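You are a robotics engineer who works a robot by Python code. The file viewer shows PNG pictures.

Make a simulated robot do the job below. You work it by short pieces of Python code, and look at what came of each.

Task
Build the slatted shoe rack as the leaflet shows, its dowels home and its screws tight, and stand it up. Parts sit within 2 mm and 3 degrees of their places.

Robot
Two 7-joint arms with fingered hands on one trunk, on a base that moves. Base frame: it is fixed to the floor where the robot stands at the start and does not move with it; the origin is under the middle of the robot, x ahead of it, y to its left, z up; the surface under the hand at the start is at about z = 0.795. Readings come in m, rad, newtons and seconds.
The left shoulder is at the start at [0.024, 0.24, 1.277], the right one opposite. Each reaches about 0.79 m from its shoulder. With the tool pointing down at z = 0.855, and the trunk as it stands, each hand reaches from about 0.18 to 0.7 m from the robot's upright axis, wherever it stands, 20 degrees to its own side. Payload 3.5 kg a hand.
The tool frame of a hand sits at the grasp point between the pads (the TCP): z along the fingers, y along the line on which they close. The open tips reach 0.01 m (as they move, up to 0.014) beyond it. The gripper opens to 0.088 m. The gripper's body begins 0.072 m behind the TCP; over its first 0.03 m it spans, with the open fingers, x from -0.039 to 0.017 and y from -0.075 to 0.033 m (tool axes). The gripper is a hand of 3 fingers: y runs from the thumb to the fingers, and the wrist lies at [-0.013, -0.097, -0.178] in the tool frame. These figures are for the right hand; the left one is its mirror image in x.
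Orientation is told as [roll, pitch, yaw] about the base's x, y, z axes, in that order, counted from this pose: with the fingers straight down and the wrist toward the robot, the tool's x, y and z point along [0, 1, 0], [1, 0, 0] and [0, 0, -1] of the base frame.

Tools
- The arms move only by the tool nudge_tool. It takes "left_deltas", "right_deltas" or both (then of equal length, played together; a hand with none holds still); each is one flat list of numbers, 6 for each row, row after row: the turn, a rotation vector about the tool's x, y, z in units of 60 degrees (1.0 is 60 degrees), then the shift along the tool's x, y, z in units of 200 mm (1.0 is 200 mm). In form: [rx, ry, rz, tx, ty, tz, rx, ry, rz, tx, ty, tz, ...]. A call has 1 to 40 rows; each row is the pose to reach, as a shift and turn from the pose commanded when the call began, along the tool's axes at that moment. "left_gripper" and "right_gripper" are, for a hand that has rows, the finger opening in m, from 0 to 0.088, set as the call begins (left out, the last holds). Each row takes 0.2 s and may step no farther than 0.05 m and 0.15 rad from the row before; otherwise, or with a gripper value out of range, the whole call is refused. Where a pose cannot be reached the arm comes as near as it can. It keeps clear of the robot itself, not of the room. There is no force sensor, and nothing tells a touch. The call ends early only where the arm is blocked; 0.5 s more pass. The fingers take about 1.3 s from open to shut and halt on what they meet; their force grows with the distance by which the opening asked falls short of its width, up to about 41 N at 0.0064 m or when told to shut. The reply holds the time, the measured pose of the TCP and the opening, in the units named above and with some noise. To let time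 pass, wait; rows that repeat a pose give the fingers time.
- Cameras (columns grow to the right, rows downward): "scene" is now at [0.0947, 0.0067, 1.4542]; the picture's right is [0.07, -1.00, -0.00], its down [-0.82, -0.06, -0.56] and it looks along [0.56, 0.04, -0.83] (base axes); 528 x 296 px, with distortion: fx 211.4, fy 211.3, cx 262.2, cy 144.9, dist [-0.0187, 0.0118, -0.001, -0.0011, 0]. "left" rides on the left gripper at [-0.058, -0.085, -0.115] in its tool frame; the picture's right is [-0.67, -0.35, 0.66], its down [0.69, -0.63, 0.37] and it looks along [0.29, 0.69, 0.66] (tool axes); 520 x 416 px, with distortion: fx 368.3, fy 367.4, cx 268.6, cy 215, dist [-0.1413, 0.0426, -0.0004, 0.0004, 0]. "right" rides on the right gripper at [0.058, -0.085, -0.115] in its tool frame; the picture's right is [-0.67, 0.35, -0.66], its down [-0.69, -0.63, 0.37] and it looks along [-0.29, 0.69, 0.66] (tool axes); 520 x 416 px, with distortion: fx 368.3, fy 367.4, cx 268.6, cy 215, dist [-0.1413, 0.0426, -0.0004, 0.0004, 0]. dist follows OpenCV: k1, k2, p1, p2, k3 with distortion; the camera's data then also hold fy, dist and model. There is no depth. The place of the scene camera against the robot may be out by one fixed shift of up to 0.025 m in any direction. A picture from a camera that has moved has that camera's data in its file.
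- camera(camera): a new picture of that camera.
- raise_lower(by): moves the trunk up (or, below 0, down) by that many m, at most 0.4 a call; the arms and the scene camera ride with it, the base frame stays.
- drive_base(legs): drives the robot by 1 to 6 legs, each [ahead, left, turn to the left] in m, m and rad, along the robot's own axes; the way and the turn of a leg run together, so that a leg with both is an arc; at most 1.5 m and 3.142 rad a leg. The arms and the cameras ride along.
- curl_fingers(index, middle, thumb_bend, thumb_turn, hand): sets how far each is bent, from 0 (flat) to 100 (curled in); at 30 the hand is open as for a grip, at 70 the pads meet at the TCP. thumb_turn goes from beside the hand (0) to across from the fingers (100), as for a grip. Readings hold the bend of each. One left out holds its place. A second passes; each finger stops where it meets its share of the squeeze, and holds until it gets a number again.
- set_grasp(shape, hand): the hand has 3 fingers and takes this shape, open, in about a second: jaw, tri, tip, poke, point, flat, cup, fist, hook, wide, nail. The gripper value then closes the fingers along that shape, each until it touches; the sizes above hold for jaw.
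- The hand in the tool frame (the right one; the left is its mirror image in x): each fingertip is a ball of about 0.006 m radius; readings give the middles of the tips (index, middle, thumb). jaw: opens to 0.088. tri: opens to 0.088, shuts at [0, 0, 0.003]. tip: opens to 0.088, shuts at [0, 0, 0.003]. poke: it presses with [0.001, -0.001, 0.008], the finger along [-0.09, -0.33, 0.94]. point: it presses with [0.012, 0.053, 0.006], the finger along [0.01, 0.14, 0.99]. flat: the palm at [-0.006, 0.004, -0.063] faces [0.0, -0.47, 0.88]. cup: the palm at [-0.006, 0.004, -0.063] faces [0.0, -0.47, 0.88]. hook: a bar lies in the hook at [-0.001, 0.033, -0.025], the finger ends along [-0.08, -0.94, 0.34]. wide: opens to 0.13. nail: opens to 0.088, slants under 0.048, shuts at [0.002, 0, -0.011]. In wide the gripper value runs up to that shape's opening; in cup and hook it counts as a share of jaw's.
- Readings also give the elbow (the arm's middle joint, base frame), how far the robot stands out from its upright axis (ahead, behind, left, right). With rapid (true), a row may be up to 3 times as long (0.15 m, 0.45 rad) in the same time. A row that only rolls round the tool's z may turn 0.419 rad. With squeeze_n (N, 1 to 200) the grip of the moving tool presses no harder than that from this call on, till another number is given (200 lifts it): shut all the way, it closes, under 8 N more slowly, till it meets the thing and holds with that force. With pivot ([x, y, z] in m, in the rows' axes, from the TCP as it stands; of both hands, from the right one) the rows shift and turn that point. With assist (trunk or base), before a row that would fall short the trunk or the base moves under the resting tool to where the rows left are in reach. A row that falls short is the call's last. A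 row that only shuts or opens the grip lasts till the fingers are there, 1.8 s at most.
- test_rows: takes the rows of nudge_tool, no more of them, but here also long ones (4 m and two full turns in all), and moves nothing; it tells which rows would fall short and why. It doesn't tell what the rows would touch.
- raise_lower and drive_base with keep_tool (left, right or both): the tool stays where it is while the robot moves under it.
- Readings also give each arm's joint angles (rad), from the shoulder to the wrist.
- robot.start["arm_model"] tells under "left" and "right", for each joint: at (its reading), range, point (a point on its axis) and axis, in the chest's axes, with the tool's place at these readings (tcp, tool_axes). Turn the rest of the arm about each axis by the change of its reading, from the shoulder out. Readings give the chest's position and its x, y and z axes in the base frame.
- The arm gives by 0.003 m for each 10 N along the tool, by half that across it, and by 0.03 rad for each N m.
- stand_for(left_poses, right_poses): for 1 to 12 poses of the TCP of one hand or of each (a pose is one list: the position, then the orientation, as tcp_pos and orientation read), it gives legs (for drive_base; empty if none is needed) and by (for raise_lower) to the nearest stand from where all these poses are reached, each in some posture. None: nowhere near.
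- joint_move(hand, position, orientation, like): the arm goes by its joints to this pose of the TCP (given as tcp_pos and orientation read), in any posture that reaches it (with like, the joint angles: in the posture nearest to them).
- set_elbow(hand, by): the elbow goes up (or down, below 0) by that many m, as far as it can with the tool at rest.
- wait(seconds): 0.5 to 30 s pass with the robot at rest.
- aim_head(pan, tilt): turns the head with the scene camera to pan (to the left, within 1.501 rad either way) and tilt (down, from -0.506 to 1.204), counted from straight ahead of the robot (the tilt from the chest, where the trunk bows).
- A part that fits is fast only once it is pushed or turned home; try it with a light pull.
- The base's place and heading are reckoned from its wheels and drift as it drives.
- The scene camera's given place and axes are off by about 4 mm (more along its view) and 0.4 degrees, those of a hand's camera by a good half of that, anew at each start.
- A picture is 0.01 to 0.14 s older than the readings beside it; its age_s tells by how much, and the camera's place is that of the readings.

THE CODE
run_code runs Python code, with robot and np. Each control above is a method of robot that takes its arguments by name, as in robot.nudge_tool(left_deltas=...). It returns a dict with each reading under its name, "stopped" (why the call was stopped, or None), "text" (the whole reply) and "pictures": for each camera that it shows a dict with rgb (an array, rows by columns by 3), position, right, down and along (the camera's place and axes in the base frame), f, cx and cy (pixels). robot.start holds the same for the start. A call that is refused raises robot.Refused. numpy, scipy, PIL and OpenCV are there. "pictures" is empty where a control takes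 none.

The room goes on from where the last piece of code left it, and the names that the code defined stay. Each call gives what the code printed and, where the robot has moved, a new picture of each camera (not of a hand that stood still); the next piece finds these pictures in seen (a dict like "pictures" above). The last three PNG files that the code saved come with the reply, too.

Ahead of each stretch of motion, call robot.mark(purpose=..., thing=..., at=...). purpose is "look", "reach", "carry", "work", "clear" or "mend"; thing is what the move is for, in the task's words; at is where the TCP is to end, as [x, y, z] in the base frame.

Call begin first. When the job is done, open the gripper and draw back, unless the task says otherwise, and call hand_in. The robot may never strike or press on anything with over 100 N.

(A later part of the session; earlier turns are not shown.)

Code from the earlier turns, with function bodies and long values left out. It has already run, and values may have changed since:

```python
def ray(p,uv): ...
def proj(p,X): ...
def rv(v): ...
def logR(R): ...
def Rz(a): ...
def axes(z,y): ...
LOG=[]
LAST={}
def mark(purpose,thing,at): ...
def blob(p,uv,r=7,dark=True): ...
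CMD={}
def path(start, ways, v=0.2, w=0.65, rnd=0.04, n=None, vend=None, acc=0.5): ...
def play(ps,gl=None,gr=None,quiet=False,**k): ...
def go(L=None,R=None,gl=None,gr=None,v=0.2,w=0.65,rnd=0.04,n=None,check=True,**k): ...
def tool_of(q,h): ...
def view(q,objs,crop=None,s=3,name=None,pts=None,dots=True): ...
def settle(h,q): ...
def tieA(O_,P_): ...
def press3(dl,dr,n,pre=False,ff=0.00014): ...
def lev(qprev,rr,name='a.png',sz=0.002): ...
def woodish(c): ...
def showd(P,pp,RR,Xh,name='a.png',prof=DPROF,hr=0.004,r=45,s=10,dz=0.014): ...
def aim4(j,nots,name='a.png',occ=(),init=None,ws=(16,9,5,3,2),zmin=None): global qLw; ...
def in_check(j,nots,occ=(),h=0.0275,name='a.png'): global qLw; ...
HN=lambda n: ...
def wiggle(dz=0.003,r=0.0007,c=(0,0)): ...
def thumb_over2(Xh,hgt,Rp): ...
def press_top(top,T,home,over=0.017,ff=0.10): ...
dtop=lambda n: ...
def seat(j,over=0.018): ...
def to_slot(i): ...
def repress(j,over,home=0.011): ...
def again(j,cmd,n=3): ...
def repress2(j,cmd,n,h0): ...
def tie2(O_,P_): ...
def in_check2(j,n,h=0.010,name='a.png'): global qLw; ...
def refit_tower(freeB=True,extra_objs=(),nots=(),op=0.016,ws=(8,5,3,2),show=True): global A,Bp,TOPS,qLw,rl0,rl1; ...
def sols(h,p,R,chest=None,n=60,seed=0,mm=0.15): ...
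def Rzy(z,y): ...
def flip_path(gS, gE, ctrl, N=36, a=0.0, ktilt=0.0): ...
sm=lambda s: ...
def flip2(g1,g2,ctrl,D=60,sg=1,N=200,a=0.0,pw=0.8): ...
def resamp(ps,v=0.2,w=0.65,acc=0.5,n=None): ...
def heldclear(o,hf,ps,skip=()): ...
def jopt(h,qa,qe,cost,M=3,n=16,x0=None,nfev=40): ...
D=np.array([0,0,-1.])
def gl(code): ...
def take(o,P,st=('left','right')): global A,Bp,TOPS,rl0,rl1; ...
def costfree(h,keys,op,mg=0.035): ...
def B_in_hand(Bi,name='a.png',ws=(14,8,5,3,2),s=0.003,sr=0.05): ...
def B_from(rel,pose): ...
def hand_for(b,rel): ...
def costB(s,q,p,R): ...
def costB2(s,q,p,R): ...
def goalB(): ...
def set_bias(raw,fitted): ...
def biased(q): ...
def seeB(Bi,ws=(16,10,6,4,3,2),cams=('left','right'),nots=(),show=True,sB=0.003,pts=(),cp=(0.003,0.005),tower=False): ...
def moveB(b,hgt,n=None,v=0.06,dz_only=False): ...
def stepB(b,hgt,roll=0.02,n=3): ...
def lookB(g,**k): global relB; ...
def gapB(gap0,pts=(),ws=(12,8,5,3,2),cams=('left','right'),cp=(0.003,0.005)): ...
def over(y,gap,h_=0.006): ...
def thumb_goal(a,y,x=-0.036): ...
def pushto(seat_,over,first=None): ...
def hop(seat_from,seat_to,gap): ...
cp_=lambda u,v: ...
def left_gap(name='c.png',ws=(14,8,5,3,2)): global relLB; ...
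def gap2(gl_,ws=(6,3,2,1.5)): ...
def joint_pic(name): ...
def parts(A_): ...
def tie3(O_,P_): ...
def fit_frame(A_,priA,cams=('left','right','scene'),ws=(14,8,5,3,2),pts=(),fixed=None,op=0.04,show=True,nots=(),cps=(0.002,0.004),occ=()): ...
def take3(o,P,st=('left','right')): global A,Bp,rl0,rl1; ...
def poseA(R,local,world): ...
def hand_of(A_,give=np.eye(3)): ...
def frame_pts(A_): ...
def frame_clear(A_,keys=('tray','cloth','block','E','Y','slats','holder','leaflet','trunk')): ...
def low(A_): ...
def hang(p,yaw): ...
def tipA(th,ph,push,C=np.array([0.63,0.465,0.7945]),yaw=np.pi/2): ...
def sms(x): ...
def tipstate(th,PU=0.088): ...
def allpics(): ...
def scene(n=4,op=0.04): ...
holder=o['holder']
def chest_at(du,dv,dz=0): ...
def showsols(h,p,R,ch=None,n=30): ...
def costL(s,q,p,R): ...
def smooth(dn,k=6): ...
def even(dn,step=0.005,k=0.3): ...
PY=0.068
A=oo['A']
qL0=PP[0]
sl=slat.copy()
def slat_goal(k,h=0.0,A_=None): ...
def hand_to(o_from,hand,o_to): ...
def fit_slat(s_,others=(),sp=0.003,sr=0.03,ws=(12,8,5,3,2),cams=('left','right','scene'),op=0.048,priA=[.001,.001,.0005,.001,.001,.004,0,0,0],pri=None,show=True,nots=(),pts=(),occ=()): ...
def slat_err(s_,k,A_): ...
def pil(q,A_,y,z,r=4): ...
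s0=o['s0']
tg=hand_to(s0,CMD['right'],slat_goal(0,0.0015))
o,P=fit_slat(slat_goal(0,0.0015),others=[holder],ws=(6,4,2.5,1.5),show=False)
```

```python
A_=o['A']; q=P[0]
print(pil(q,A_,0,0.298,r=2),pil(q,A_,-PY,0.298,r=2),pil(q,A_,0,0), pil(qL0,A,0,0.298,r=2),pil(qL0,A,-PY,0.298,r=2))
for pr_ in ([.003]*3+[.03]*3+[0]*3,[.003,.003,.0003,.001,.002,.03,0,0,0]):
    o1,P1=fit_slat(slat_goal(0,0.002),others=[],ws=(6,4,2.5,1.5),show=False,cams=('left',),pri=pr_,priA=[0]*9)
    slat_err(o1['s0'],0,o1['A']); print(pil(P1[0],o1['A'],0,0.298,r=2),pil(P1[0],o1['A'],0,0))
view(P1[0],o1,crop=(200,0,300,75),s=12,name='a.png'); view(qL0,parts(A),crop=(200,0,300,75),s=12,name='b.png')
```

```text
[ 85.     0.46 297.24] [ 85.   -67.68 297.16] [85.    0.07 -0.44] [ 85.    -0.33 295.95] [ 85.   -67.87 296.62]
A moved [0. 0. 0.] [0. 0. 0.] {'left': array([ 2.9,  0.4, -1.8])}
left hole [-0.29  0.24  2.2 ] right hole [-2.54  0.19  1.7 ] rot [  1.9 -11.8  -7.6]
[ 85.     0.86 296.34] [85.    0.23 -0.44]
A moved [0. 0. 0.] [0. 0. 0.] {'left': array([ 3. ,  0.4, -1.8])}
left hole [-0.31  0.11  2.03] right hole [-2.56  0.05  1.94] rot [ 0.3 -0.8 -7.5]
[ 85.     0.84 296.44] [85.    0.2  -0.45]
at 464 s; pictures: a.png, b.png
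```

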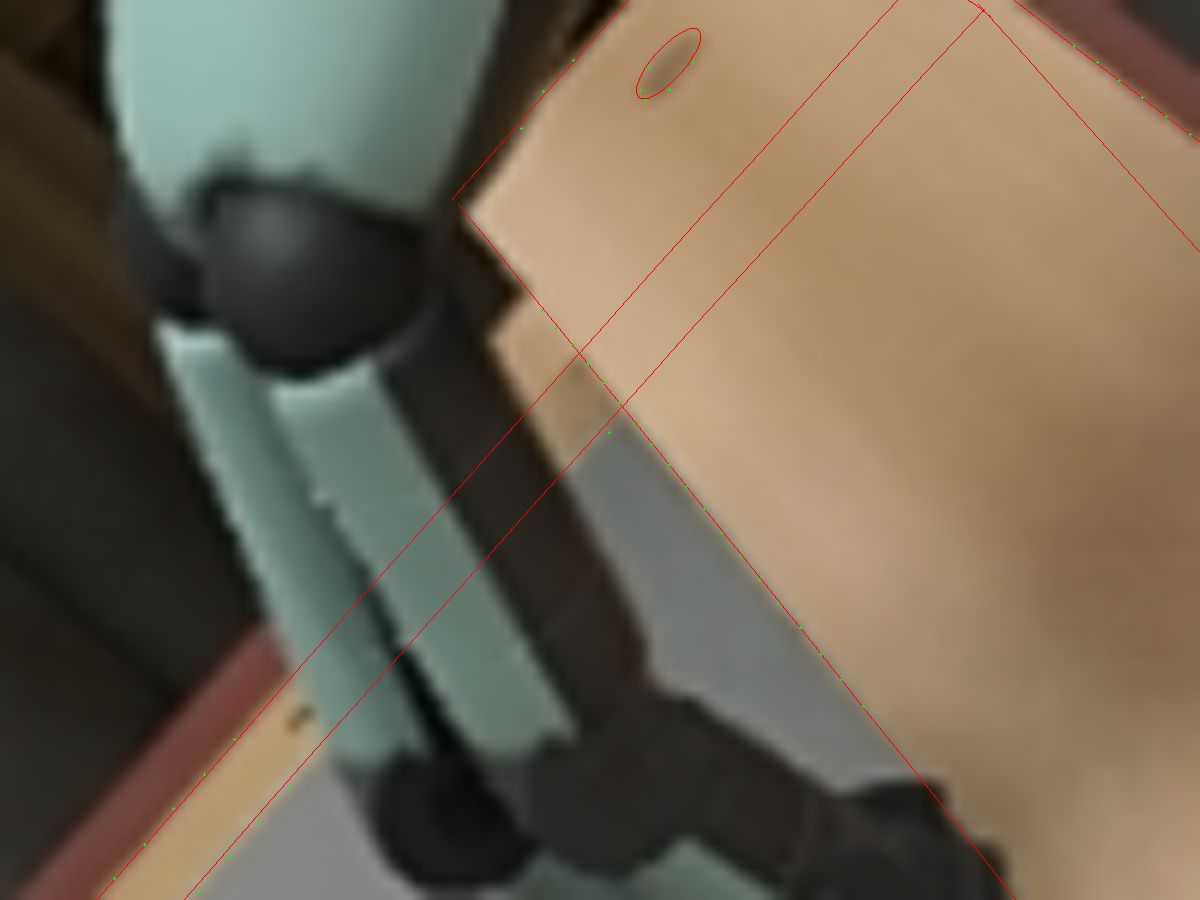

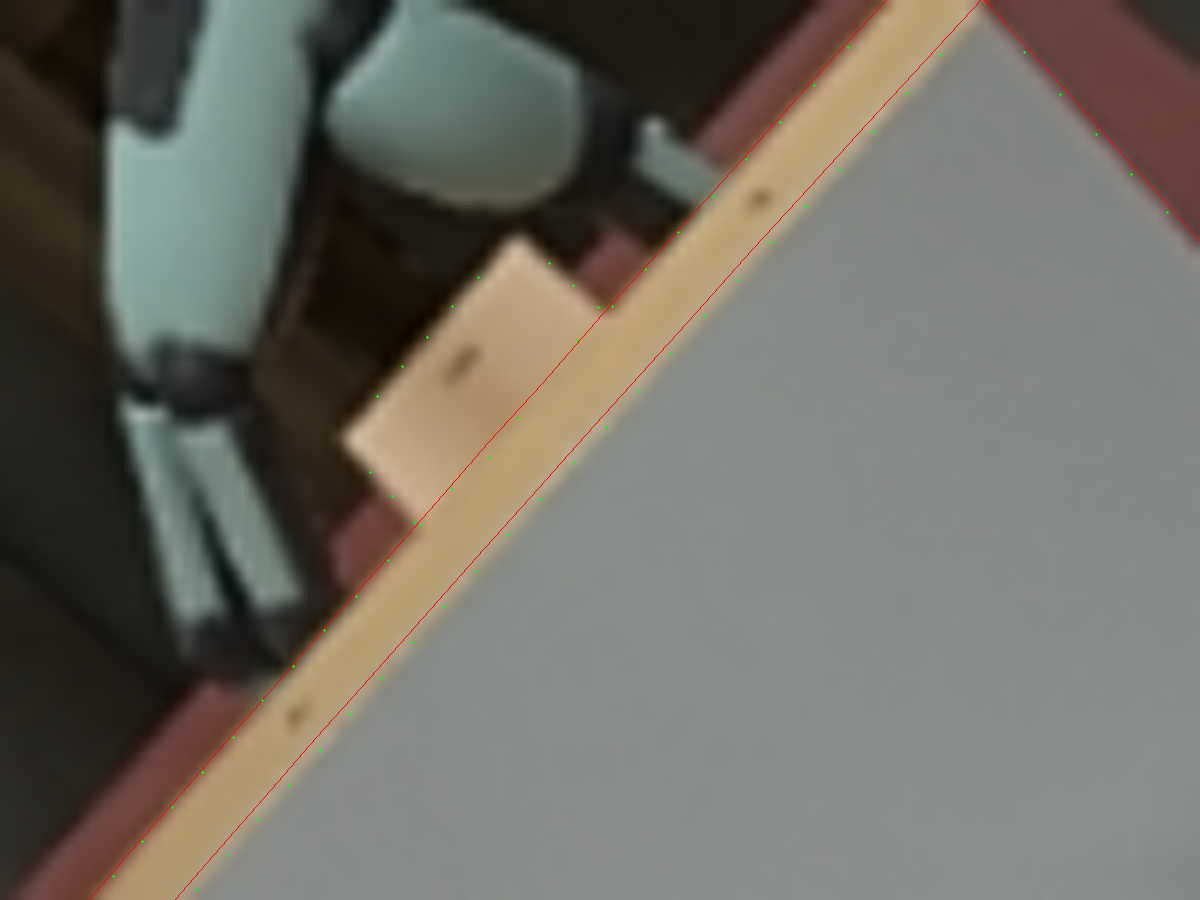

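```python
print(pil(qL0,A,PY,0.298,r=2))
def slat_step(s_,A_,k,h,n=3,level=False):
    g=slat_goal(k,h,A_); f=s_.copy()
    if not level: # keep the tilt as it is
        e=logR(g.R@f.R.T); g.R=Rz(e[2])@f.R
    tg=hand_to(f,CMD['right'],g); go(R=[tg],v=0.04,n=n)
def slat_left(k,h,others=(),name='a.png',crop=(180,0,520,260),cams=('left',)):
    o1,P1=fit_slat(slat_goal(k,h),others=others,ws=(6,4,2.5,1.5),show=False,cams=cams,pri=[.003,.003,.0007,.004,.006,.03,0,0,0],priA=[0]*9)
    slat_err(o1[sl.name],k,o1['A']); view(P1[0],o1,crop=crop,s=3.5,name=name); return o1,P1
slat_step(o1['s0'],o1['A'],0,0.0007)
o1,P1=slat_left(0,0.0007)
```

```text
[ 85.    67.02 295.43]
right n 3 at [0.4659 0.3749 0.9801] err mm [-2.2 -0.2  2.4] rot [ 0.002  0.004 -0.004] grip 0.0421 q [ 1.26  0.17 -1.4   1.72  1.22 -2.02  2.4 ]
["right joints allow a turn about the tool's z of: [0.349, -3.142]"]
A moved [0. 0. 0.] [0. 0. 0.] {'left': array([ 2.4,  0.2, -1.9])}
left hole [-3.22 -0.02  0.76] right hole [3.77 0.26 0.37] rot [ 1.6 -7.5 23.5]
at 465 s; pictures: scene, a.png
```

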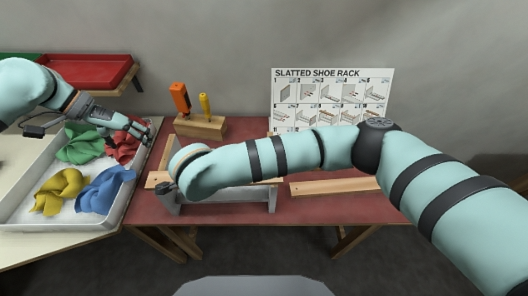

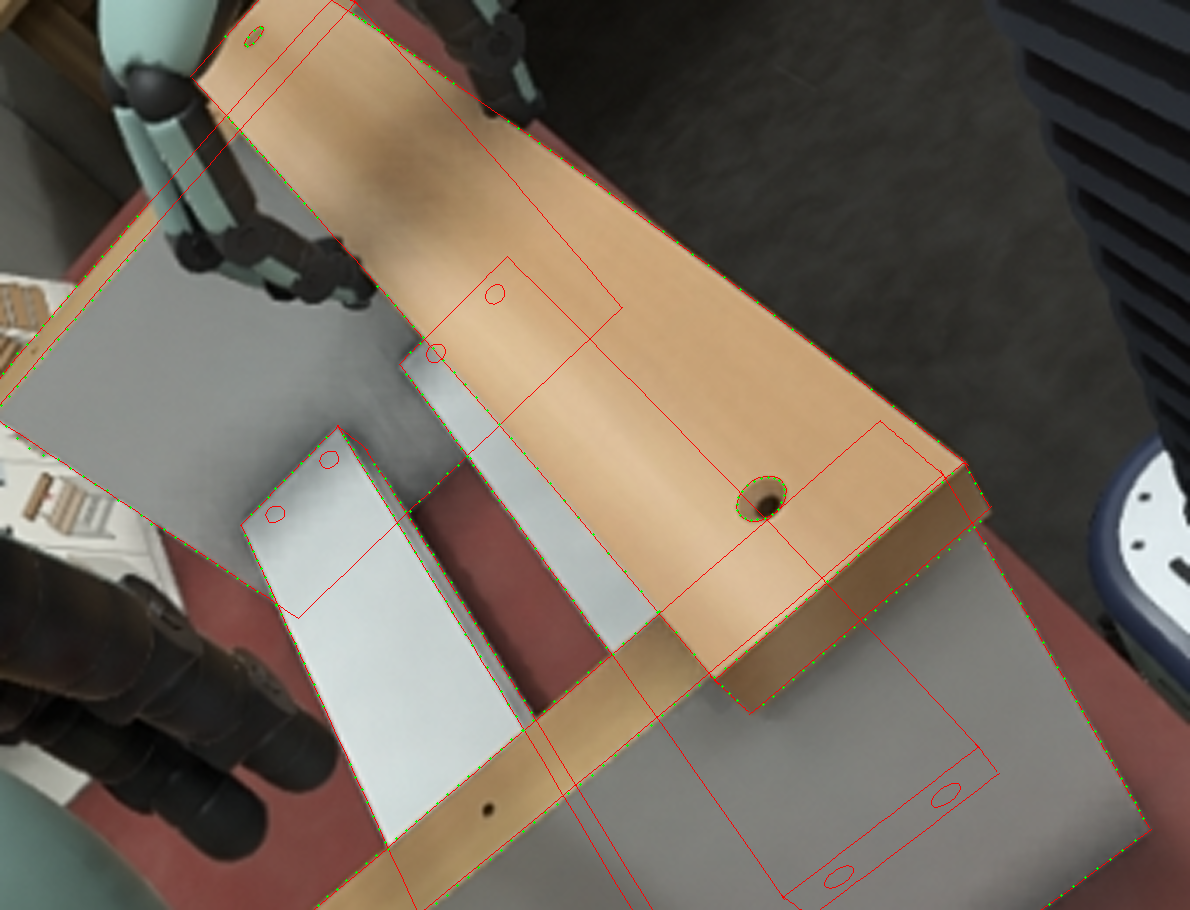

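```python
qprev=P[1]
o2,P2=fit_slat(o1['s0'],others=[],ws=(8,5,3,2,1.5),show=True,cams=('left','right'),priA=[0]*9)
slat_err(o2['s0'],0,o2['A'])
for q_,s_ in((qprev,o['s0']),(P2[1],o2['s0'])):
    t=tool_of(q_,'right'); print(t[0],(logR(t[1]@CMD['right'][1].T)*1e3).round(1),'in hand',((s_.p-t[0])@t[1]*1e3).round(1),(logR(s_.R@np.c_[t[1][:,1],t[1][:,0],-t[1][:,2]].T)*1e3).round(1))
for r_ in LOG[-6:]: print(r_.get('right_orientation'),r_.get('right_joint angles'),r_.get('right_fingertips'))
```

```text
A moved [0. 0. 0.] [0. 0. 0.] {'left': array([ 2.9,  0.5, -1.6]), 'right': array([ 2.1,  2.4, -0.9])}
left hole [-2.99  0.62  1.68] right hole [3.87 0.89 1.6 ] rot [ 0.6 -9.3 23. ]
[0.4669 0.3755 0.9807] [ -5.7   8.1 -11.1] in hand [-1.5 -3.7  5.4] [10.9  8.9 -1.5]
[0.4674 0.376  0.979 ] [-1.   7.2 -8.6] in hand [-0.7 -3.8  5.4] [12.3  3.7 20.6]
[-0.002, 0.005, -0.091] [0.712, 1.101, -1.29, 1.85, 0.611, -0.963, 1.578] [[0.0054, 0.0403, 0.0028], [-0.0084, 0.042, 0.003], [-0.0002, -0.0419, 0.003]]
[-0.002, 0.007, -0.091] [0.679, 1.058, -1.29, 1.784, 0.557, -0.922, 1.571] [[0.0054, 0.0403, 0.0028], [-0.0084, 0.042, 0.003], [-0.0002, -0.0419, 0.003]]
[-0.002, 0.004, -0.092] [0.679, 1.058, -1.29, 1.784, 0.555, -0.922, 1.571] [[0.005, 0.0262, 0.0029], [-0.0083, 0.0267, 0.0033], [-0.001, -0.0298, 0.0033]]
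[0.001, 0.006, -0.133] [1.276, 0.188, -1.374, 1.738, 1.262, -2.032, 2.407] [[0.0041, 0.0249, 0.0041], [-0.0093, 0.0249, 0.0035], [0.0, -0.0306, 0.0042]]
[-0.01, -0.02, -0.133] [1.265, 0.171, -1.401, 1.73, 1.23, -2.042, 2.428] [[0.0042, 0.0254, 0.0027], [-0.0093, 0.0249, 0.0035], [0.0, -0.0306, 0.0042]]
[-0.008, -0.017, -0.124] [1.265, 0.173, -1.401, 1.721, 1.22, -2.023, 2.403] [[0.0055, 0.0254, 0.0031], [-0.0093, 0.0249, 0.0035], [0.0, -0.0306, 0.0042]]
at 465 s; pictures: a.png, b.png
```

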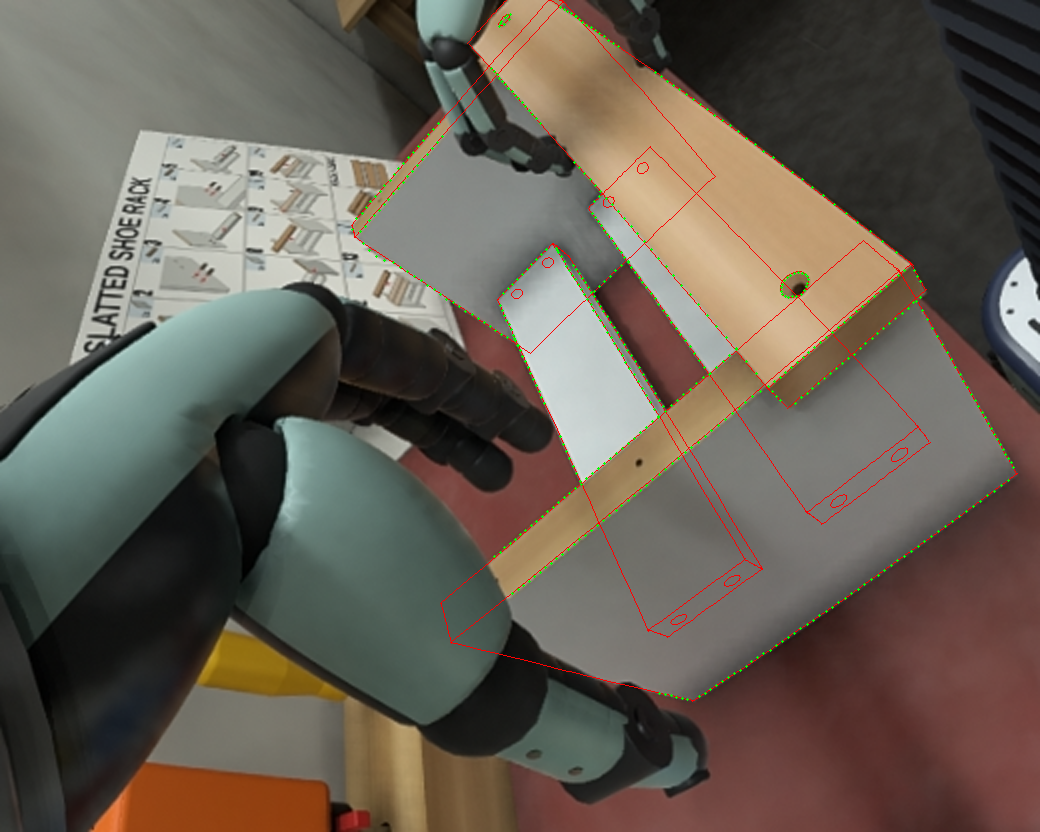

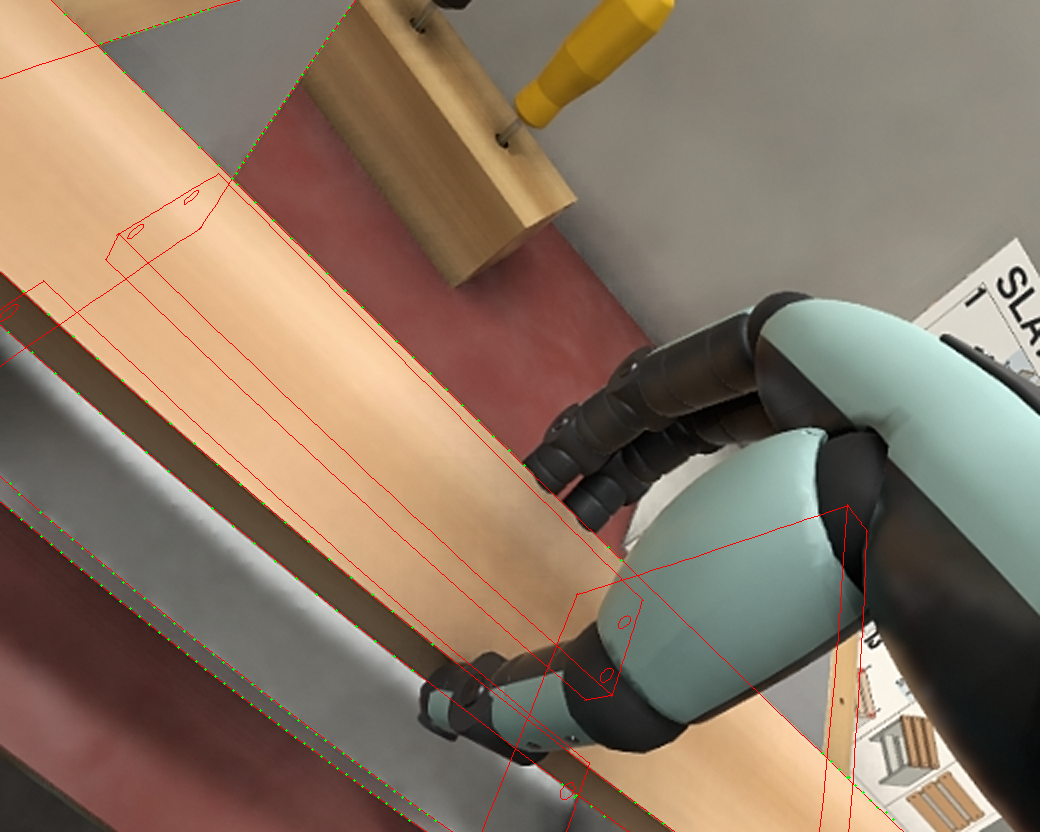

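```python
f=o1['s0'].copy(); hnow=(f.p-slat_goal(0,0).p)[2]; print(hnow)
slat_step(f,o1['A'],0,hnow,n=5)
o1,P1=slat_left(0,0.0007); print(LAST['right_fingertips'])
```

```text
0.0005608205321445681
right n 5 at [0.4669 0.3755 0.9801] err mm [-0.9  0.7  2.4] rot [-0.001  0.006 -0.005] grip 0.0418 q [ 1.27  0.16 -1.4   1.71  1.24 -2.05  2.44]
["right joints allow a turn about the tool's z of: [0.349, -3.316]"]
A moved [0. 0. 0.] [0. 0. 0.] {'left': array([ 2.2,  0.1, -1.9])}
left hole [2.99 0.71 0.73] right hole [-2.91  0.6   1.39] rot [ -2.1  -6.4 -19.8]
[[0.0055, 0.0247, 0.0041], [-0.0093, 0.0249, 0.0035], [0.0, -0.0306, 0.0042]]
at 466 s; pictures: scene, a.png
```

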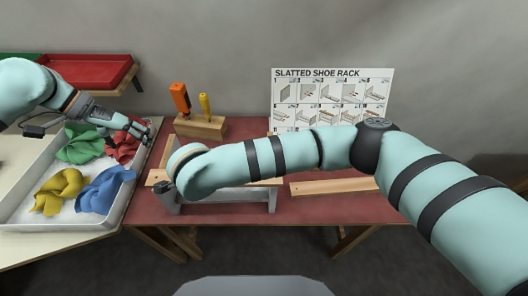

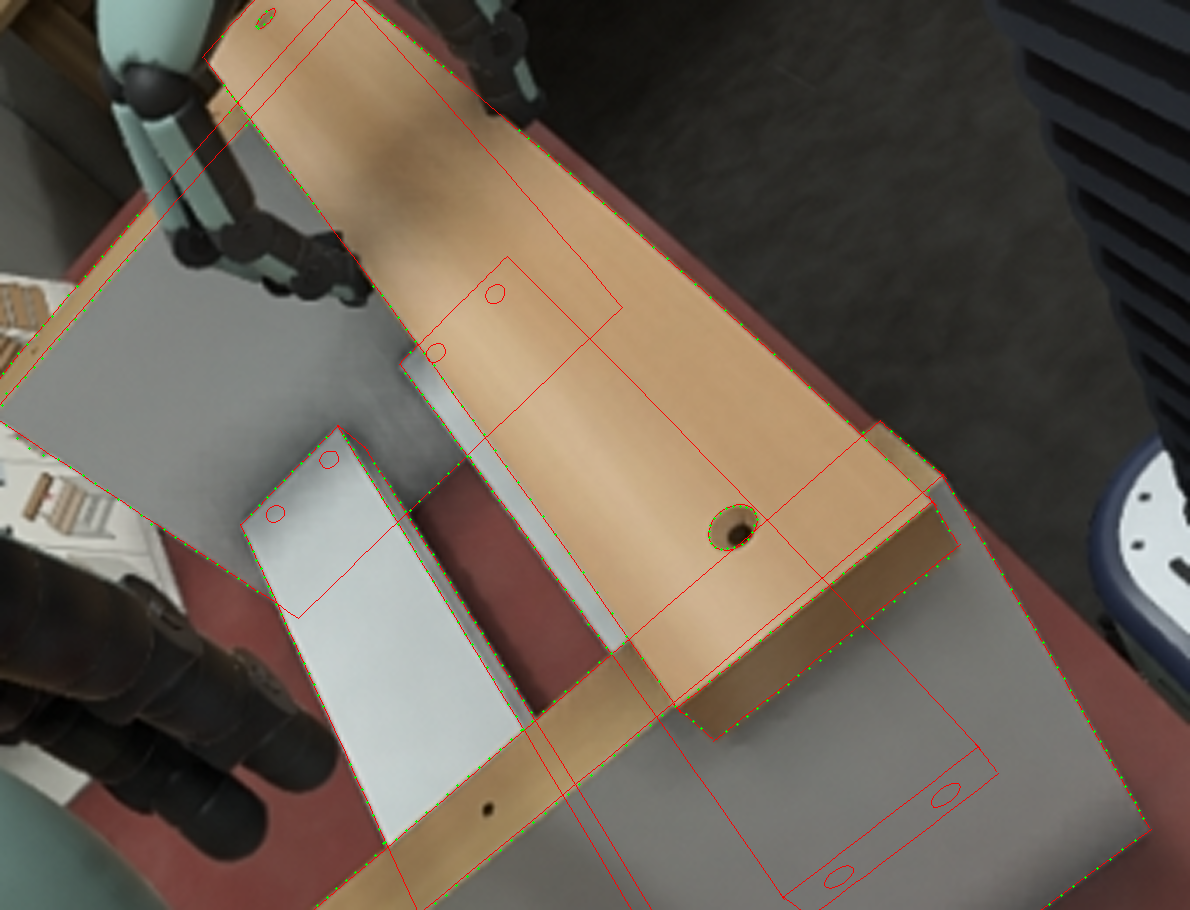

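```python
def ends(s_,k,A_=None):
    g=slat_goal(k,0,A_); return s_.W([0,0.149,0])-g.W([0,0.149,0]),s_.W([0,-0.149,0])-g.W([0,-0.149,0])
def move_ends(s_,dl,dr):
    # hand pose that shifts the slat's left hole by dl and its right hole by dr
    a=s_.W([0,0.149,0]); b=s_.W([0,-0.149,0]); e0=(a-b)/0.298; e1=a+dl-b-dr; e1/=np.linalg.norm(e1); dR=rv(np.cross(e0,e1))
    return a+dl+dR@(CMD['right'][0]-a),dR@CMD['right'][1]
f=o1['s0']; el,er=ends(f,0); d=np.r_[-el[:2],0]
w1=move_ends(f,d,d+[0,0,0.0005]); w2=move_ends(f,d+[0,0,-el[2]-0.0012],d+[0,0,0.0022-er[2]])
ps={'right':path(CMD['right'],[w1],n=3)+path(w1,[w2],n=3)}
play(ps)
o1,P1=slat_left(0,0.0007); print(LAST['right_fingertips'])
```

```text
right n 6 at [0.4643 0.3738 0.9789] err mm [-0.6 -0.4  1.7] rot [-0.001  0.009 -0.001] grip 0.0413 q [ 1.27  0.16 -1.4   1.72  1.25 -2.07  2.45]
["right joints allow a turn about the tool's z of: [0.349, -3.316]"]
A moved [0. 0. 0.] [0. 0. 0.] {'left': array([ 2.2,  0.2, -1.9])}
left hole [-0.38  0.03  1.06] right hole [-6.18 -0.08  0.7 ] rot [  1.3  -5.6 -19.5]
[[0.0043, 0.0238, 0.0027], [-0.0097, 0.0253, 0.0018], [0.0, -0.0306, 0.0042]]
at 468 s; pictures: scene, right, a.png
```

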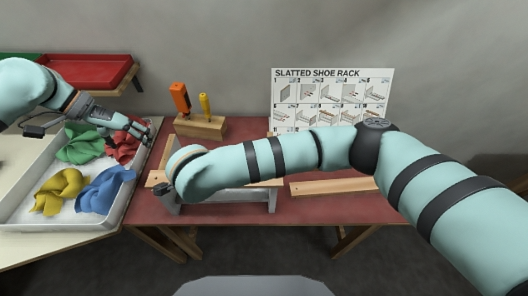

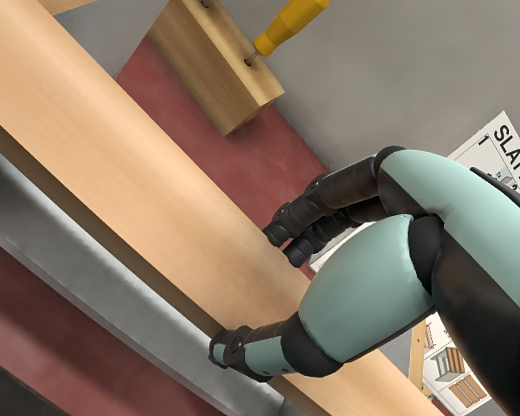

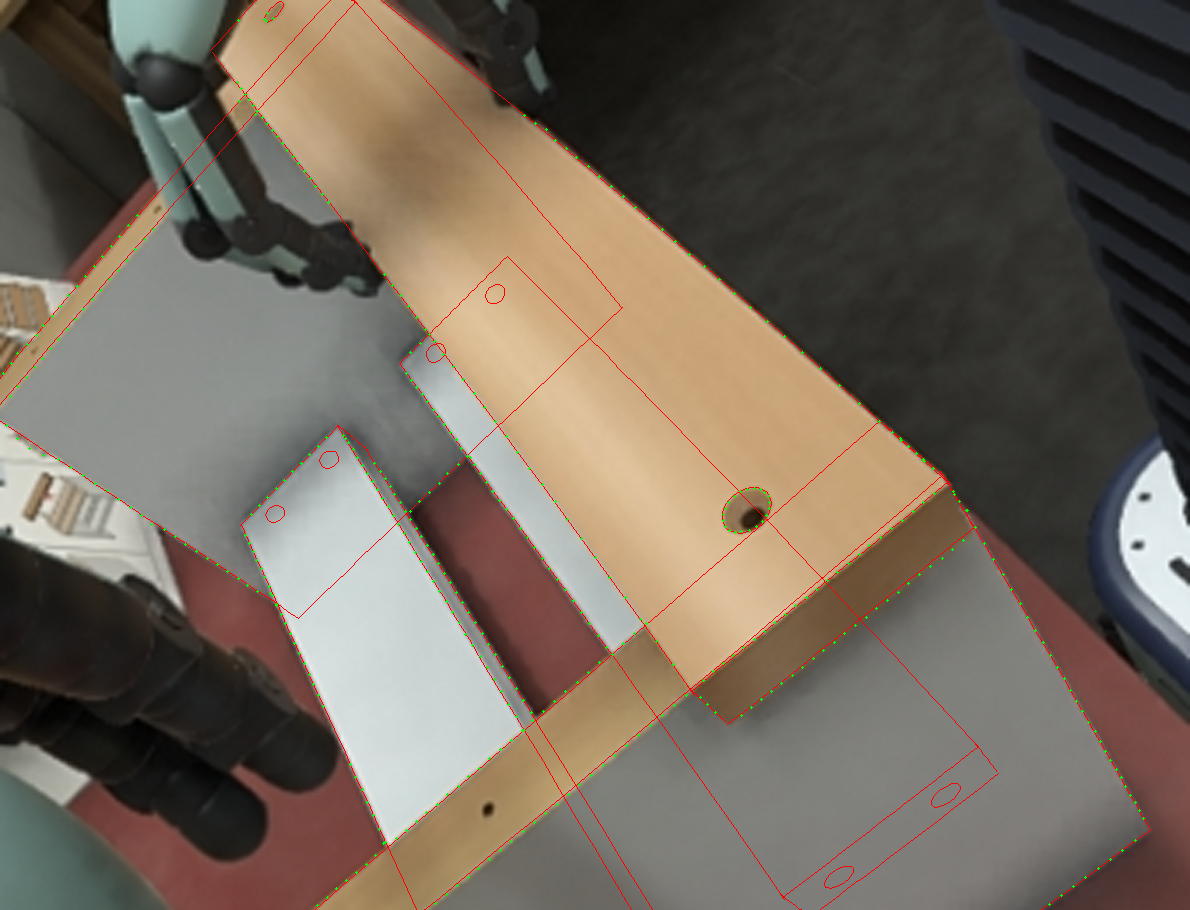

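```python
o2,P2=fit_slat(o1['s0'],others=[],ws=(6,4,3,2,1.5),show=False,cams=('left','right'),priA=[0]*9)
slat_err(o2['s0'],0,o2['A'])
t=tool_of(P2[1],'right'); s_=o2['s0']; print(t[0],(logR(t[1]@CMD['right'][1].T)*1e3).round(1),'in hand',((s_.p-t[0])@t[1]*1e3).round(1),(logR(s_.R@np.c_[t[1][:,1],t[1][:,0],-t[1][:,2]].T)*1e3).round(1))
view(P2[1],o2,s=2,name='a.png')
```

```text
A moved [0. 0. 0.] [0. 0. 0.] {'left': array([ 2.6,  0.4, -1.5]), 'right': array([ 3.2,  3.3, -0.2])}
left hole [-0.18  0.35  1.81] right hole [-6.51  0.25  3.52] rot [ -5.8   1.5 -21.2]
[0.4641 0.3753 0.9793] [-3.7 13.9 -8.4] in hand [-0.6 -4.2  4.6] [18.3  7.5 -0.7]
at 468 s; pictures: a.png
```

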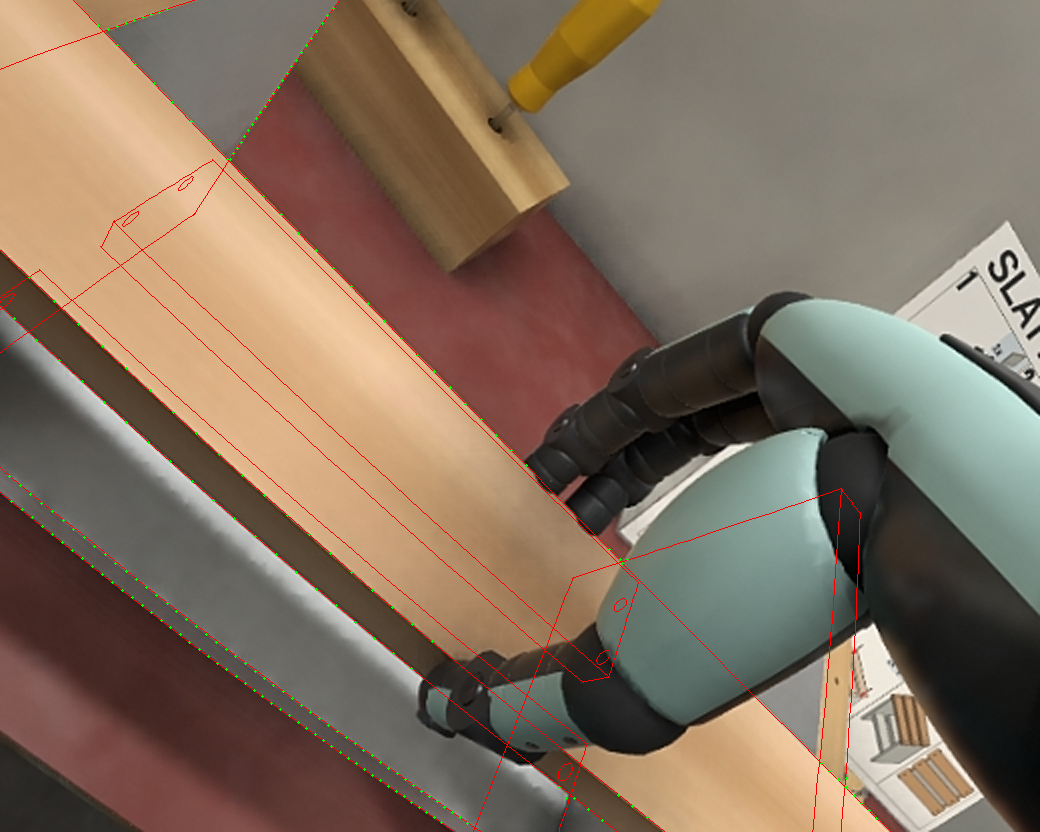

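```python
f=o1['s0']; el,er=ends(f,0)
w1=move_ends(f,np.array([0.0002,0,-0.0003]),np.array([0.0062,0,0.0008]))
play({'right':path(CMD['right'],[w1],n=5)})
o1,P1=slat_left(0,0.001); print(LAST['right_fingertips'])
```

```text
right n 5 at [0.4679 0.3753 0.9782] err mm [-0.2  0.9  0.8] rot [0.001 0.007 0.001] grip 0.0418 q [ 1.27  0.17 -1.4   1.71  1.23 -2.03  2.4 ]
["right joints allow a turn about the tool's z of: [0.349, -3.142]"]
A moved [0. 0. 0.] [0. 0. 0.] {'left': array([ 2.6,  0.4, -1.8])}
left hole [-0.82 -0.    0.85] right hole [2.04 0.09 0.55] rot [ 1.3 -7.8  9.6]
[[0.0053, 0.0245, 0.0028], [-0.0087, 0.0249, 0.0031], [0.0, -0.0306, 0.0042]]
at 469 s; pictures: scene, right, a.png
```

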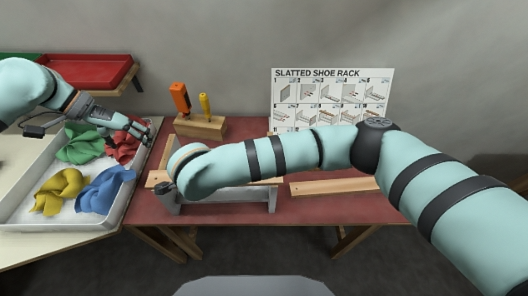

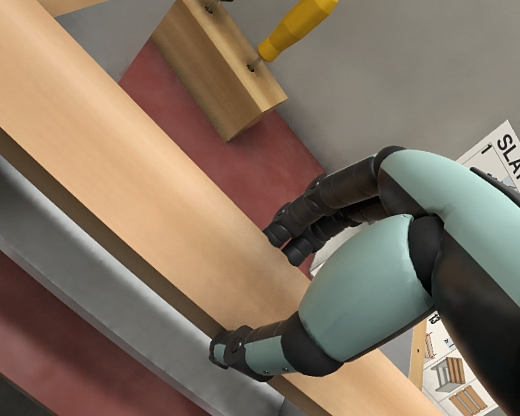

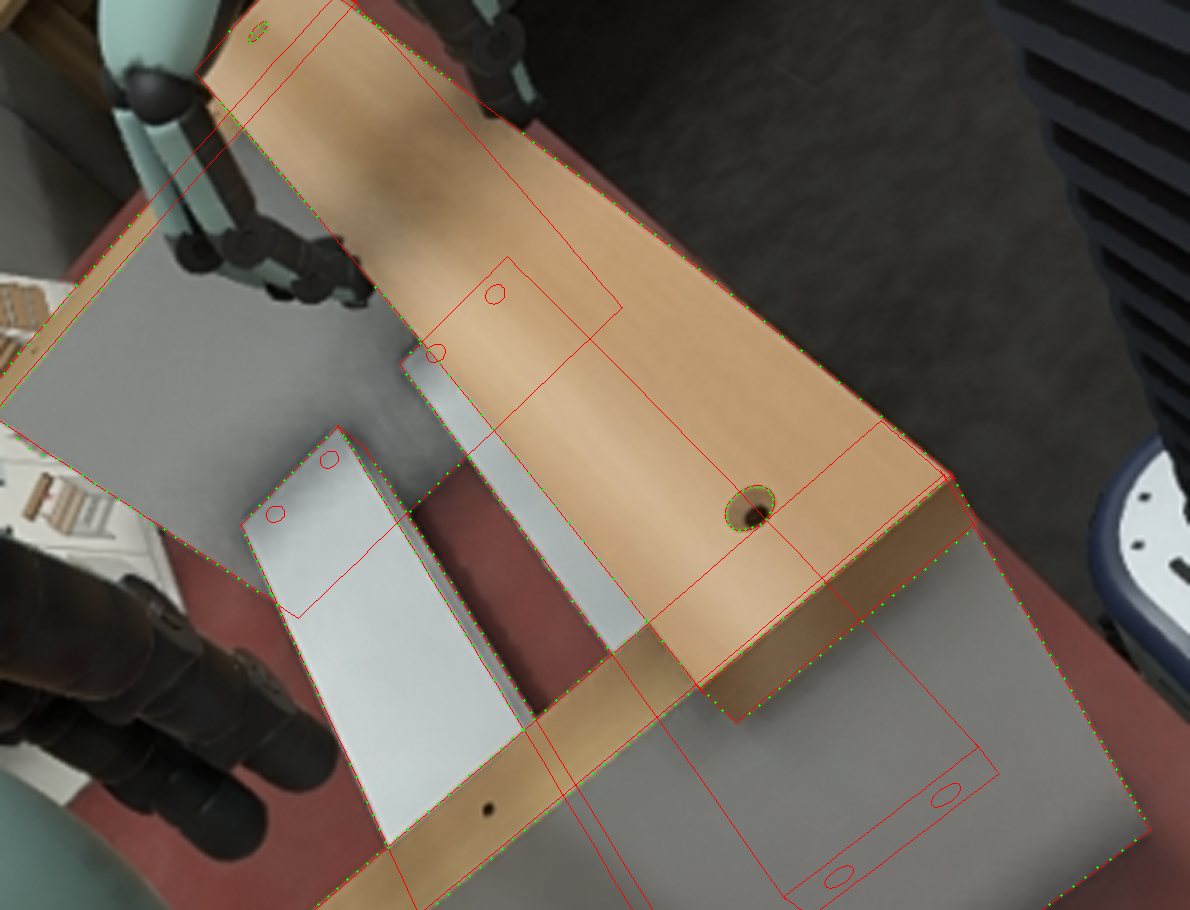

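```python
f=o1['s0']; el,er=ends(f,0)
w1=move_ends(f,np.array([0.0006,0,-0.0005]),np.array([-0.002,0,-0.0005]))
play({'right':path(CMD['right'],[w1],n=4)})
o1,P1=slat_left(0,0.001); print(LAST['right_fingertips'])
```

```text
right n 4 at [0.4678 0.3752 0.9779] err mm [0.4 0.9 1. ] rot [0.001 0.007 0.001] grip 0.0419 q [ 1.27  0.16 -1.4   1.71  1.24 -2.04  2.41]
["right joints allow a turn about the tool's z of: [0.349, -3.142]"]
A moved [0. 0. 0.] [0. 0. 0.] {'left': array([ 2.2,  0.3, -1.9])}
left hole [-0.06  0.1   1.01] right hole [0.98 0.13 0.18] rot [ 3.  -6.2  3.5]
[[0.0049, 0.0237, 0.0031], [-0.0084, 0.0247, 0.0021], [0.0, -0.0306, 0.0042]]
at 470 s; pictures: scene, a.png
```

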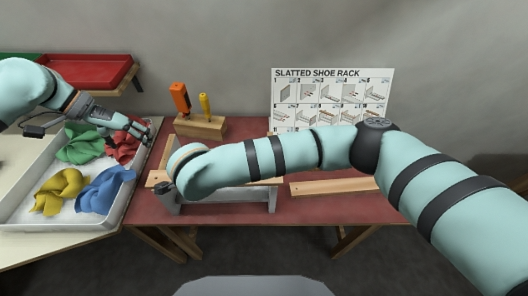

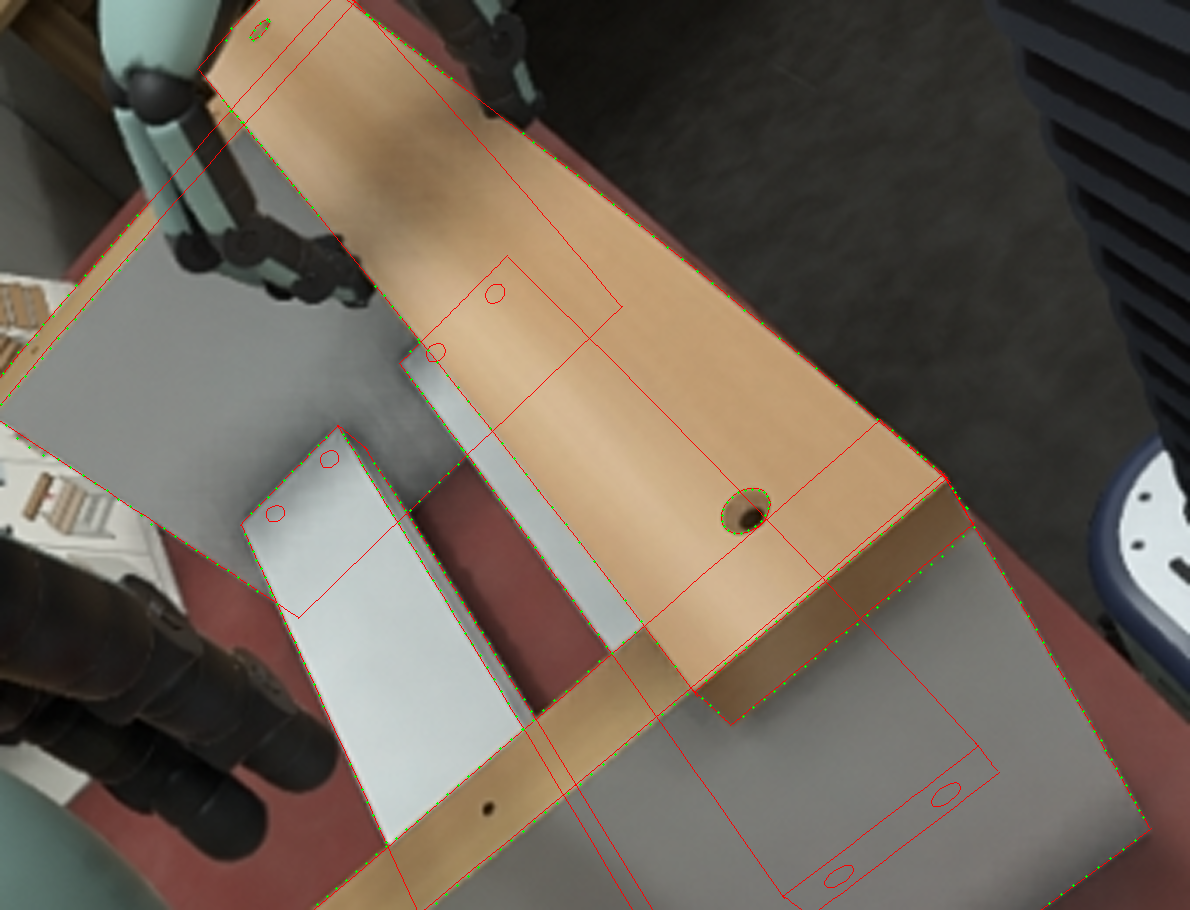

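```python
f=o1['s0']
w1=move_ends(f,np.array([0.0,0,-0.0002]),np.array([-0.001,0,-0.0006])); w2=move_ends(f,np.array([0.0,0,-0.0012]),np.array([-0.001,0,-0.0032]))
play({'right':path(CMD['right'],[w1],n=2)+path(w1,[w2],n=2)})
o1,P1=slat_left(0,0.001); print(LAST['right_fingertips'])
```

```text
right n 4 at [0.4649 0.3756 0.9787] err mm [-2.   1.4  4. ] rot [-0.001  0.007 -0.002] grip 0.042 q [ 1.26  0.16 -1.4   1.71  1.23 -2.04  2.42]
["right joints allow a turn about the tool's z of: [0.349, -3.316]"]
A moved [0. 0. 0.] [0. 0. 0.] {'left': array([ 3. , -0.5, -0.4])}
left hole [-0.39  0.37  0.65] right hole [-1.41  0.34 -0.06] rot [ 2.4  0.2 -3.4]
[[0.0051, 0.0252, 0.0028], [-0.0084, 0.0247, 0.0021], [-0.0001, -0.0302, 0.0026]]
at 472 s; pictures: scene, a.png
```

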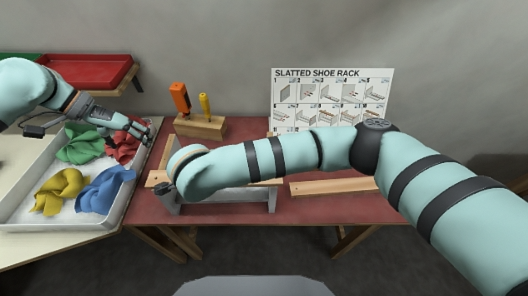

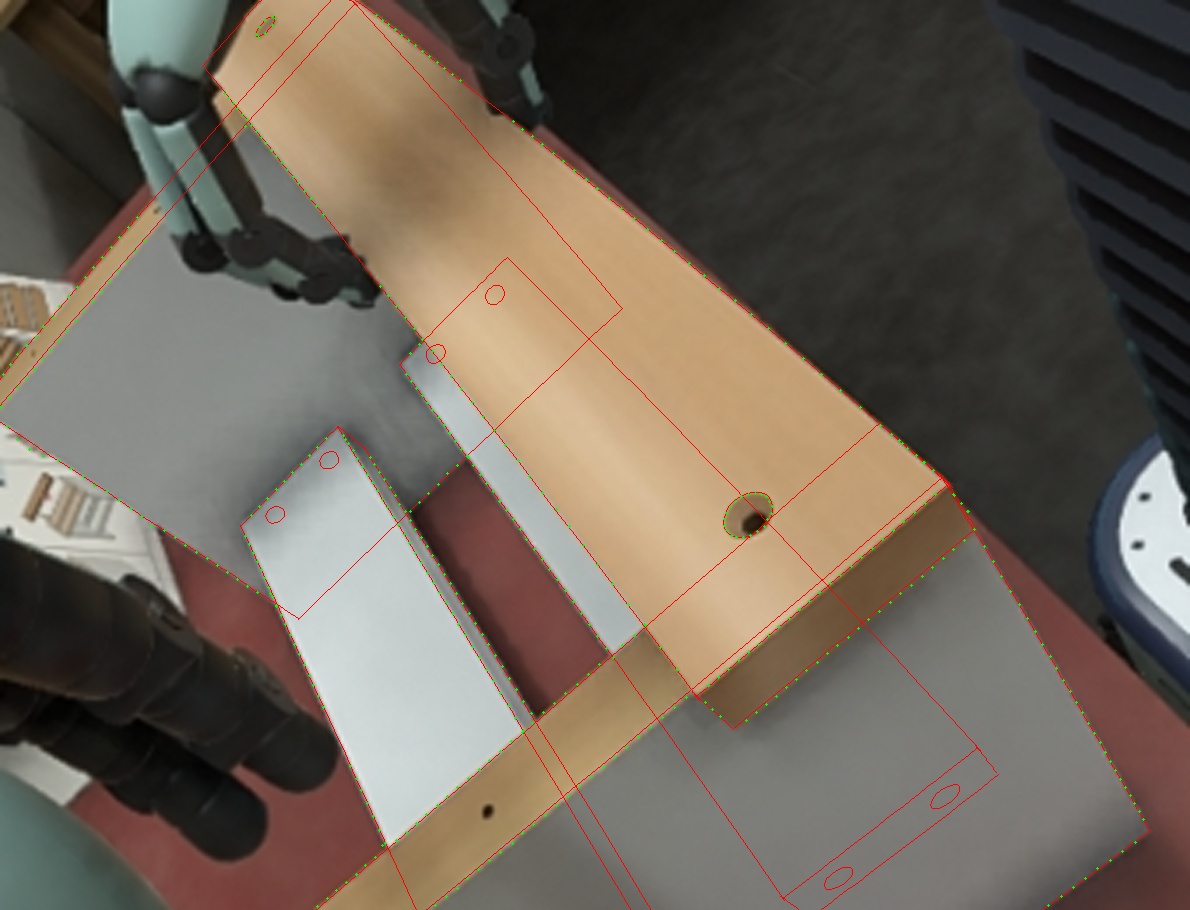

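```python
mark('clear','front slat',CMD['right'][0])
play({'right':[CMD['right']]},gr=0.058)
o1,P1=slat_left(0,0.0004); print(LAST['right_fingertips'])
print(pil(P1[0],A,0,0.298,r=2),pil(P1[0],A,-PY,0.298,r=2),pil(P1[0],A,0,0))
```

```text
right n 1 at [0.4653 0.3749 0.976 ] err mm [-1.6  0.6  1.3] rot [-0.001  0.005 -0.002] grip 0.0591 q [ 1.26  0.16 -1.4   1.71  1.23 -2.04  2.42]
["right joints allow a turn about the tool's z of: [0.349, -3.316]"]
A moved [0. 0. 0.] [0. 0. 0.] {'left': array([ 3.2, -0.5, -0.4])}
left hole [-0.46  0.32  0.6 ] right hole [-1.35  0.29 -0.1 ] rot [ 2.3  0.9 -3. ]
[[0.0048, 0.0351, 0.0035], [-0.0082, 0.0336, 0.0045], [-0.0002, -0.0357, 0.0037]]
[ 85.     3.47 290.95] [ 85.  -67.5 296.9] [85.    0.29 -0.38]
at 473 s; pictures: scene, right, a.png
```

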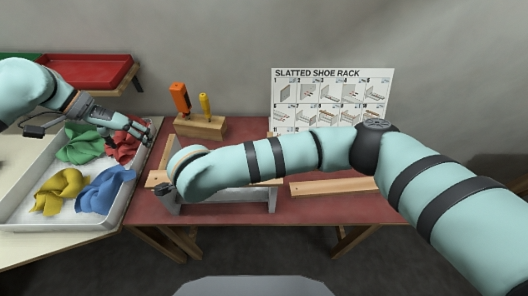

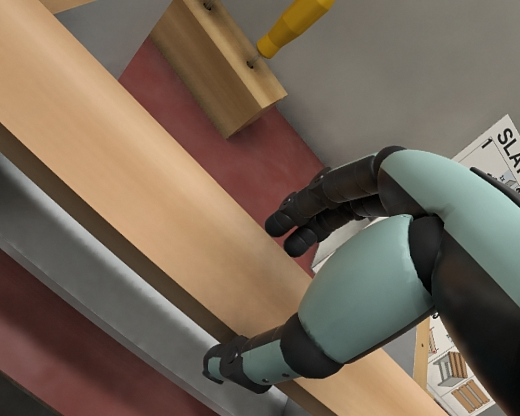

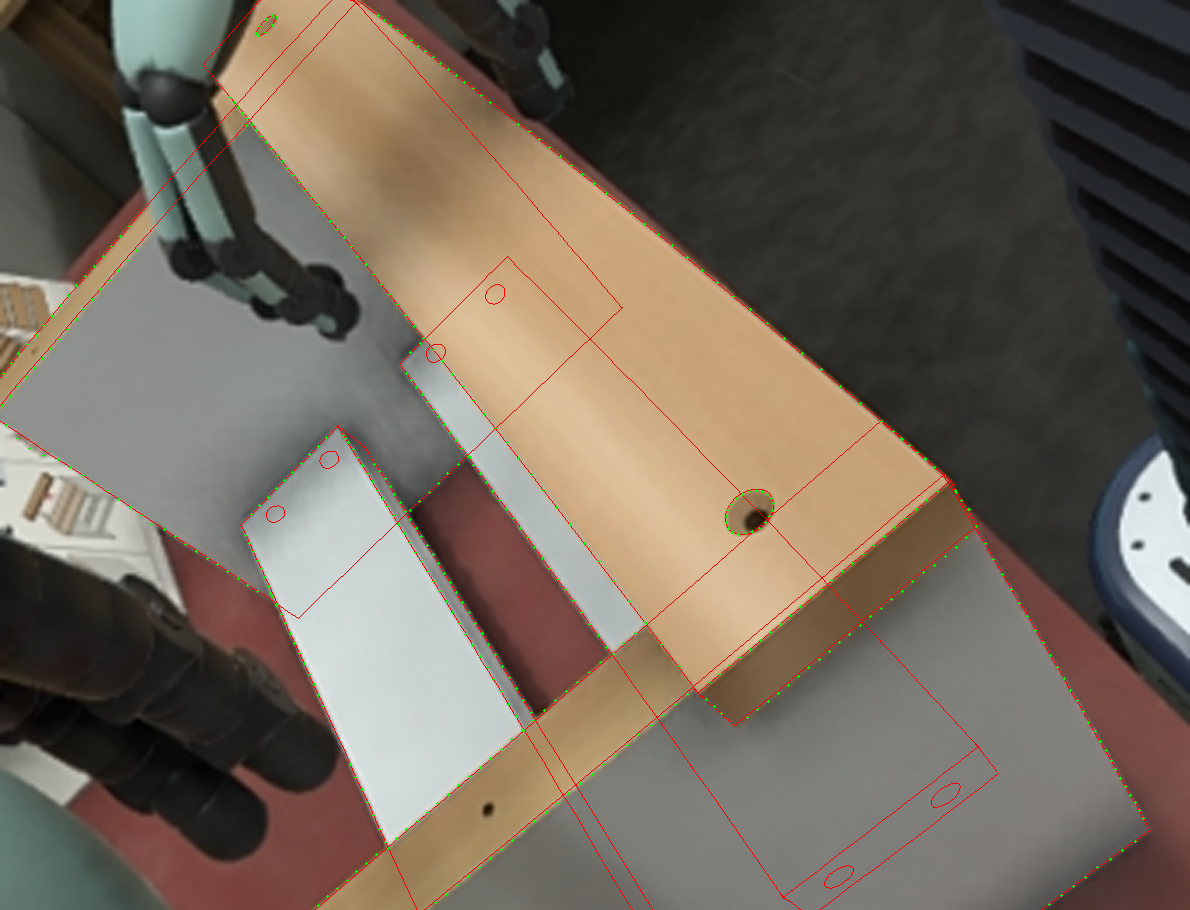

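```python
o2,P2=fit_slat(o1['s0'],others=[],ws=(6,4,3,2,1.5),show=False,cams=('left','right'),priA=[0]*9,pri=[.002,.002,.0003,.001,.001,.01,0,0,0],op=0.058)
settle('right',P2[1]); s0=o2['s0']
Rs_=axes(D,s0.R[:,0]); tg=s0.W([0,-0.112,0.0069])+[0,0,-0.001]
mark('work','front slat, nudged onto its holes',tg)
p0=CMD['right'][0]; c0=s0.W([0,-0.008,0.0069])+[0,0,-0.001]; print(p0,c0)
go(R=[(c0,Rs_),(tg,Rs_)],v=0.12,rnd=0.005,gr=0.064)
o2,P2=fit_slat(s0,others=[],ws=(10,6,4,3,2,1.5),show=True,cams=('left','right','scene'),priA=[0]*9,pri=[.002,.002,.0003,.001,.001,.01,0,0,0],op=0.064)
slat_err(o2['s0'],0,A)
```

```text
A moved [0. 0. 0.] [0. 0. 0.] {'left': array([ 3.3, -0.4, -0.4]), 'right': array([ 2. ,  2.3, -1.3])}
right true-cmd mm [-1.1  1.5  1.6] mrad [-2.   6.  -7.4]
[0.4658 0.3757 0.9763] [0.4626 0.3668 0.9785]
right n 8 at [0.4646 0.2608 0.9783] err mm [-0.6 -2.1  0.2] rot [-0.     0.001 -0.004] grip 0.0641 q [ 1.17  0.54 -1.41  2.07  1.18 -1.98  2.39]
["right joints allow a turn about the tool's z of: [0.349, -5.585]"]
A moved [0. 0. 0.] [0. 0. 0.] {'left': array([ 3.2, -0.4, -0.4]), 'right': array([ 1.6, -0.4, -1.5]), 'scene': array([-0.8, -1.1,  0.6])}
left hole [-0.52  0.34  0.68] right hole [-1.44  0.32  0.32] rot [ 1.2  1.6 -3.1]
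at 475 s; pictures: scene, right, a.png, b.png, c.png
```

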